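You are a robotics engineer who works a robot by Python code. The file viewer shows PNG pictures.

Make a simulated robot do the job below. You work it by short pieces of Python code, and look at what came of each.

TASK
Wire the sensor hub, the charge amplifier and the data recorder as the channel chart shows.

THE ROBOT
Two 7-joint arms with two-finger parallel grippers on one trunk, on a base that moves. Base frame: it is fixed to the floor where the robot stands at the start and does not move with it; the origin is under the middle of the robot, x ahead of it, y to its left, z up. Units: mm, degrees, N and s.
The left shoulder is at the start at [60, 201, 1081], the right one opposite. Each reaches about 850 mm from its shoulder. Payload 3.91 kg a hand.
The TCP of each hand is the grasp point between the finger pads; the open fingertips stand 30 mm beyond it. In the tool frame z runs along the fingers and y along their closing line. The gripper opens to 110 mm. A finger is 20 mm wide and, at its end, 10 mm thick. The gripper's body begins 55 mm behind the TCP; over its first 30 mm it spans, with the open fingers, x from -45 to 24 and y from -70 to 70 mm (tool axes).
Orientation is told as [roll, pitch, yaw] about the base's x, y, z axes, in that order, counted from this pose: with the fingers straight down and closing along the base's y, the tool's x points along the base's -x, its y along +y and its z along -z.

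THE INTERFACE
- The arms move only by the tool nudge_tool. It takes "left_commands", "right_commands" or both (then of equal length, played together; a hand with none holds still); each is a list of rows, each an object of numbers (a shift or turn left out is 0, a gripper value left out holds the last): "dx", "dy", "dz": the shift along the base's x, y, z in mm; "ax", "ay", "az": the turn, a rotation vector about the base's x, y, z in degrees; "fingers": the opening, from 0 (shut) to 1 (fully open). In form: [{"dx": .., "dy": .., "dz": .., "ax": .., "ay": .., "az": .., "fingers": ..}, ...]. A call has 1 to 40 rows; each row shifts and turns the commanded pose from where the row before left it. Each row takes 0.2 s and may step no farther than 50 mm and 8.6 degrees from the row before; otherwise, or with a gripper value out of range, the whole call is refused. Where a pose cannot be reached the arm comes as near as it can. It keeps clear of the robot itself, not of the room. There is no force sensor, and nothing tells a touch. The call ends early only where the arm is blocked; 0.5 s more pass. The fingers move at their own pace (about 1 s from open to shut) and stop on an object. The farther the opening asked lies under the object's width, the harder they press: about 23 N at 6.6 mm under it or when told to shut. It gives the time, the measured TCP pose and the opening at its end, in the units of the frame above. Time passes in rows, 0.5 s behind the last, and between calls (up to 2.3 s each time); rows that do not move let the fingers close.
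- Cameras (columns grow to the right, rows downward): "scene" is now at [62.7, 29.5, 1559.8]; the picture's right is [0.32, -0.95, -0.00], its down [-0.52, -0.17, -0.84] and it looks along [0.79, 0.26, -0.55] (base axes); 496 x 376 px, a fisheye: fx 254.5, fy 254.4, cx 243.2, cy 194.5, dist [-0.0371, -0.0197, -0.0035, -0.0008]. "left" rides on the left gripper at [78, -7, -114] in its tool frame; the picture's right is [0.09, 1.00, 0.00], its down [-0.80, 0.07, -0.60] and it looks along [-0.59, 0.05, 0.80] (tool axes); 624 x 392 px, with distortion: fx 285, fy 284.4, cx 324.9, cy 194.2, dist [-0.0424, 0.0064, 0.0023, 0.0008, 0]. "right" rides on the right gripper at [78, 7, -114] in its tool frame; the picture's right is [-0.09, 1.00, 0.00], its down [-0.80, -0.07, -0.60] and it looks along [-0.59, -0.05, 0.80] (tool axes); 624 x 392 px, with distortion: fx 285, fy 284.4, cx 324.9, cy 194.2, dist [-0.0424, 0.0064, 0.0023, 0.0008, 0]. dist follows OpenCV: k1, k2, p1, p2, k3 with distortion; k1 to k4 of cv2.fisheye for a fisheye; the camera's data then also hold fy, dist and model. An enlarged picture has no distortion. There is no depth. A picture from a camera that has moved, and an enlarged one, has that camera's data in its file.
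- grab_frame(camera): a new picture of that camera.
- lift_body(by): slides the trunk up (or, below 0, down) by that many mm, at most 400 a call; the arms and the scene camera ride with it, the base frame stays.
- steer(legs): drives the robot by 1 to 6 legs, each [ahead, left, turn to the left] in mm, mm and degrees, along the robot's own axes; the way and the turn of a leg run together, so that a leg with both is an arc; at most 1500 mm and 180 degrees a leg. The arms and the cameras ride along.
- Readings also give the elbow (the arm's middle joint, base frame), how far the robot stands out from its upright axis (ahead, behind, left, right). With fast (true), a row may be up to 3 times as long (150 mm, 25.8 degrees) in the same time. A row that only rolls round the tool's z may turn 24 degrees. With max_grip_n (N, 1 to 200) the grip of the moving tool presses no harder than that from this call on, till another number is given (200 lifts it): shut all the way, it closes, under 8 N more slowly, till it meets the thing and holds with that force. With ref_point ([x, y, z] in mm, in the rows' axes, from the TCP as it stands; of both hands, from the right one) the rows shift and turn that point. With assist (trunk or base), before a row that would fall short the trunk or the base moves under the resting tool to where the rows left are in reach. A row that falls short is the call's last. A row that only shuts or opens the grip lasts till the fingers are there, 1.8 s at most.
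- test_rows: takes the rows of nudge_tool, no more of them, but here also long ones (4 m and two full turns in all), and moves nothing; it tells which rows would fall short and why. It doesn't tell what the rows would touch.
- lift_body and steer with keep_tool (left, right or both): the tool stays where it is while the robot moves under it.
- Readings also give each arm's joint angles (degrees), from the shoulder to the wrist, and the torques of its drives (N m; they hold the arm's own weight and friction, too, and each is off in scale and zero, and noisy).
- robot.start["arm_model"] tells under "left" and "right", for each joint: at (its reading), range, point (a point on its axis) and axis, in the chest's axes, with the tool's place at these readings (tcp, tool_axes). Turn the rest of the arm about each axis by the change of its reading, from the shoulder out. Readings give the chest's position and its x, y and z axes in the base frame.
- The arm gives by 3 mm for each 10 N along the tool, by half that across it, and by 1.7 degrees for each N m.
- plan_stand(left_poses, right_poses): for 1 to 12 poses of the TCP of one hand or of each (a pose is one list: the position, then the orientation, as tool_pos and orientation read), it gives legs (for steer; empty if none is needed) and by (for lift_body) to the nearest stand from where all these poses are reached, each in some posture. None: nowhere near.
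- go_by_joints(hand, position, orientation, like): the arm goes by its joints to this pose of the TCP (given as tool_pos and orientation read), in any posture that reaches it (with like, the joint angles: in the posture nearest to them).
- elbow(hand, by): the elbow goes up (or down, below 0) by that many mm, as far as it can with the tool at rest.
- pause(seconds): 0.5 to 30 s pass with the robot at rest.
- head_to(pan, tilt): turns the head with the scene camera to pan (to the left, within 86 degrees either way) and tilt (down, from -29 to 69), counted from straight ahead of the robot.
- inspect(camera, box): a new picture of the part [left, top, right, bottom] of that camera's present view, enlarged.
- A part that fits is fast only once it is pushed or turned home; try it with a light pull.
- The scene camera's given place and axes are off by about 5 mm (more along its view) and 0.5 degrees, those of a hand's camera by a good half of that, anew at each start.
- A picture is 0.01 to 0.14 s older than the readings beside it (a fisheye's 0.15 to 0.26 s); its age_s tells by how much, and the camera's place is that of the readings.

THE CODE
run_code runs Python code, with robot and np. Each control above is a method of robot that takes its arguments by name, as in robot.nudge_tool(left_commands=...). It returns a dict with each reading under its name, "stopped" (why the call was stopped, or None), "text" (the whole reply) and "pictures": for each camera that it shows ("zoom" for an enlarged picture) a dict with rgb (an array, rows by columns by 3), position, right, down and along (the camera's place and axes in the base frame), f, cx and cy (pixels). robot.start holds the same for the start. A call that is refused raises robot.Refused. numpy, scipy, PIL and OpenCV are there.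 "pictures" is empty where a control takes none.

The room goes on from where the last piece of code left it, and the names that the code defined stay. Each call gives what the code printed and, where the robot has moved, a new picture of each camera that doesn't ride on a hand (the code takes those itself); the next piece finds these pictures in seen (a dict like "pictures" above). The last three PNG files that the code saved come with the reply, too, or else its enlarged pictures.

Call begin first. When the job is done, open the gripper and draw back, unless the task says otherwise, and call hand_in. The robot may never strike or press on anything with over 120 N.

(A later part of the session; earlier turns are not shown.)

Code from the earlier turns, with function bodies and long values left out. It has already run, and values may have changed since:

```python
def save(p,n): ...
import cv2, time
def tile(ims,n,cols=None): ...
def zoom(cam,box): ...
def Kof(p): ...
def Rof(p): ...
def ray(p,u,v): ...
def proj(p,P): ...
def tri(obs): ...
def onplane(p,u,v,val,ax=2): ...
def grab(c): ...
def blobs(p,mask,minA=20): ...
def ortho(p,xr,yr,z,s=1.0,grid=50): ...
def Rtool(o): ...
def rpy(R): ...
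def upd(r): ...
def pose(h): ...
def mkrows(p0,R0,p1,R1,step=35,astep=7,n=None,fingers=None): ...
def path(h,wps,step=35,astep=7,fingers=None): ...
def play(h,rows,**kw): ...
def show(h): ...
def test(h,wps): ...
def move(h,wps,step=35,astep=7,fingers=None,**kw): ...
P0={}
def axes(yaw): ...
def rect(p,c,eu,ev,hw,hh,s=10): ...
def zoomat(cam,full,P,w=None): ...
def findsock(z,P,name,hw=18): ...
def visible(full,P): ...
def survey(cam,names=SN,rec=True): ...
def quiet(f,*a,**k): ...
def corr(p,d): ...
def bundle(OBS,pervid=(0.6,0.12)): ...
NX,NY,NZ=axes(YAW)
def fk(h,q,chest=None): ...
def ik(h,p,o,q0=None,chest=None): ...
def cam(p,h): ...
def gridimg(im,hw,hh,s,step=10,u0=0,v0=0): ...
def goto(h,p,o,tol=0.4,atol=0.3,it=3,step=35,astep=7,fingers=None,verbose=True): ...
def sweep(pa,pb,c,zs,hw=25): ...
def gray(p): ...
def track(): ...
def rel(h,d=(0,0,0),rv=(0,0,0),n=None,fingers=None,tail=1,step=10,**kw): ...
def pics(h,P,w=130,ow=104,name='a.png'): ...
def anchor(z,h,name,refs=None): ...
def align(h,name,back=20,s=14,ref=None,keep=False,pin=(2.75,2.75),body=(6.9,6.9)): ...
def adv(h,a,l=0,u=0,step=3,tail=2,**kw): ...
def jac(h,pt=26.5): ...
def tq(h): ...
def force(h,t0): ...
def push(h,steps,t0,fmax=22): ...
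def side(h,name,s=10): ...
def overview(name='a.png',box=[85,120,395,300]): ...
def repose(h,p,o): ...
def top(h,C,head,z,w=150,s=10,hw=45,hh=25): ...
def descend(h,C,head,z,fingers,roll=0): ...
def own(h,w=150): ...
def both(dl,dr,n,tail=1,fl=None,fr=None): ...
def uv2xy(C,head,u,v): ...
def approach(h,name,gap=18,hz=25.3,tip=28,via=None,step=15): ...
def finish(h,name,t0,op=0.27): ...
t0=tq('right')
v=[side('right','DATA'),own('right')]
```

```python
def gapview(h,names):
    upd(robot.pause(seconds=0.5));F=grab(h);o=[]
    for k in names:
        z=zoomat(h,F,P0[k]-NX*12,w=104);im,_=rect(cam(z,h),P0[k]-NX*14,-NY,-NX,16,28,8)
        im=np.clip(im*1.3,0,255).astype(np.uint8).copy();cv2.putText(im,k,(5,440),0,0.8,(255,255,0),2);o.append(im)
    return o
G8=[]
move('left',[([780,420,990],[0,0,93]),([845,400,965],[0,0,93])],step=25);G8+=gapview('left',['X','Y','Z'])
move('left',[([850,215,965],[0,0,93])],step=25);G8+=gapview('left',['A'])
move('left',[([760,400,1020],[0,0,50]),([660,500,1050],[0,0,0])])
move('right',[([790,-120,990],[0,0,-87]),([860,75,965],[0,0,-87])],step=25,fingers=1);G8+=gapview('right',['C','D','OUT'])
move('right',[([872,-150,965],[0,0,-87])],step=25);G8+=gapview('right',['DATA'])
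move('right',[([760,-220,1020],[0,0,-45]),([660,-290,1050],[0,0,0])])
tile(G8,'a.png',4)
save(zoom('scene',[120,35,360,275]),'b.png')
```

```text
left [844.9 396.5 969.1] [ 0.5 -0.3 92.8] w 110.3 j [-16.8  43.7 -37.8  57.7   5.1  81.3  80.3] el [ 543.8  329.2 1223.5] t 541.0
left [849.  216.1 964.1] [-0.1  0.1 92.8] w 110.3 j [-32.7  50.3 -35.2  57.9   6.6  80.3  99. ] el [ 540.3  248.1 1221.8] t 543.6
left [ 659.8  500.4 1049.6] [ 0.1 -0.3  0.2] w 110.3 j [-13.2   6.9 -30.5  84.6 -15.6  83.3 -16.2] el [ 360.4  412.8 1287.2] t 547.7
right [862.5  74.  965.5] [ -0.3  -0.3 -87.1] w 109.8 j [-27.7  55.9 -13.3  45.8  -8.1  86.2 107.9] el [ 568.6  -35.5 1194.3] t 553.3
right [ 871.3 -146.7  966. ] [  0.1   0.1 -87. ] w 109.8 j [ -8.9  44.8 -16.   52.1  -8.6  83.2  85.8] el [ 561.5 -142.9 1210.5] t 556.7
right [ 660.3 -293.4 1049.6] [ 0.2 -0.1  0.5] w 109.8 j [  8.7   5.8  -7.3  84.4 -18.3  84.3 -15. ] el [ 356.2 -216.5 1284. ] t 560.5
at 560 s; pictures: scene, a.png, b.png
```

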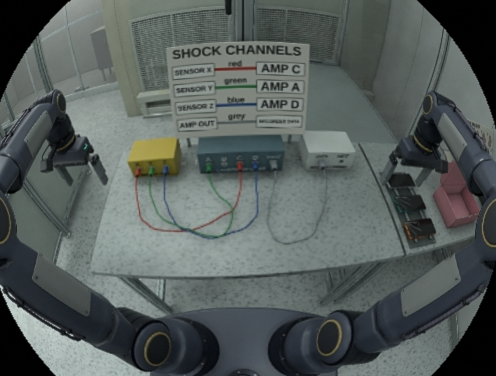

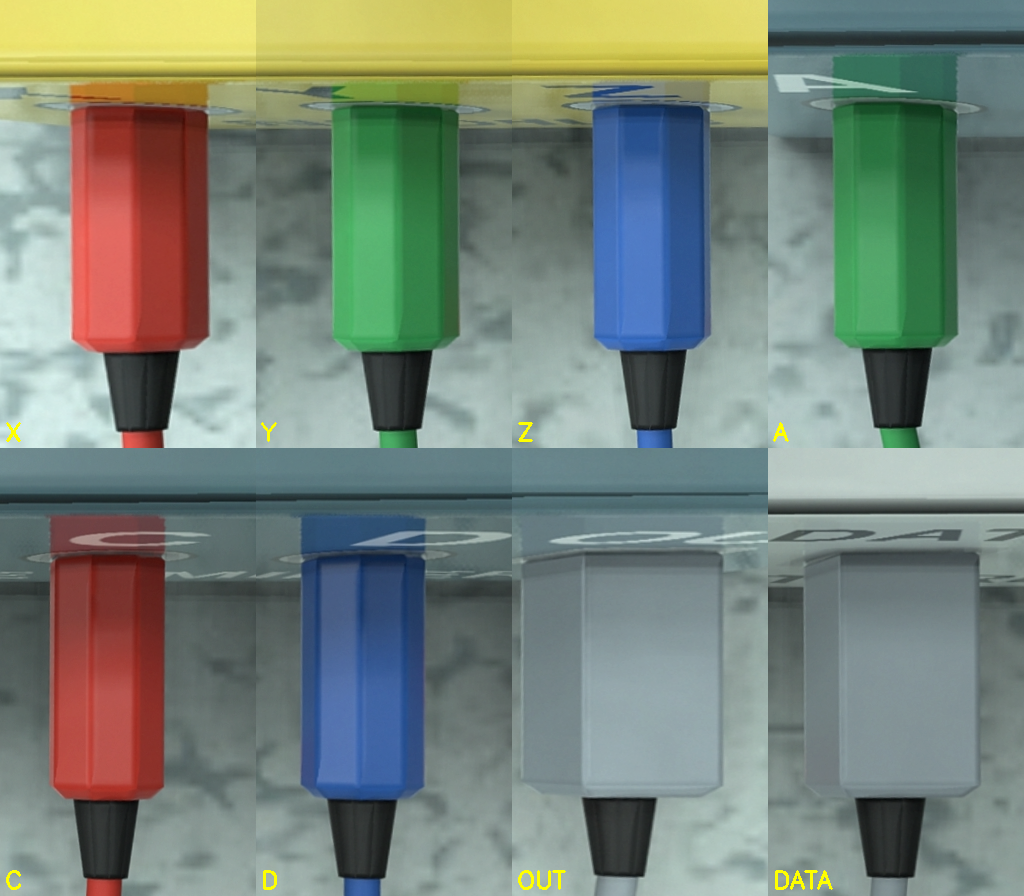

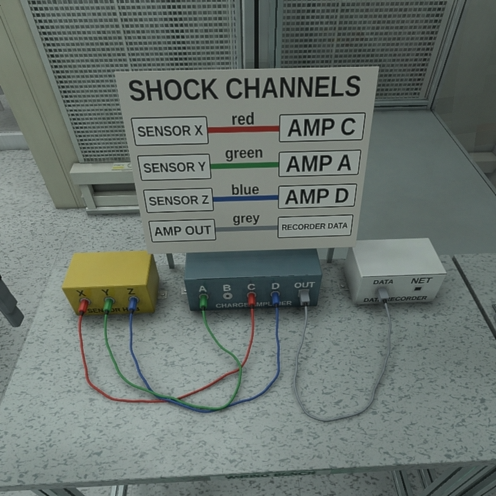

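Request:
hand_in()

```text
Handed in.
```

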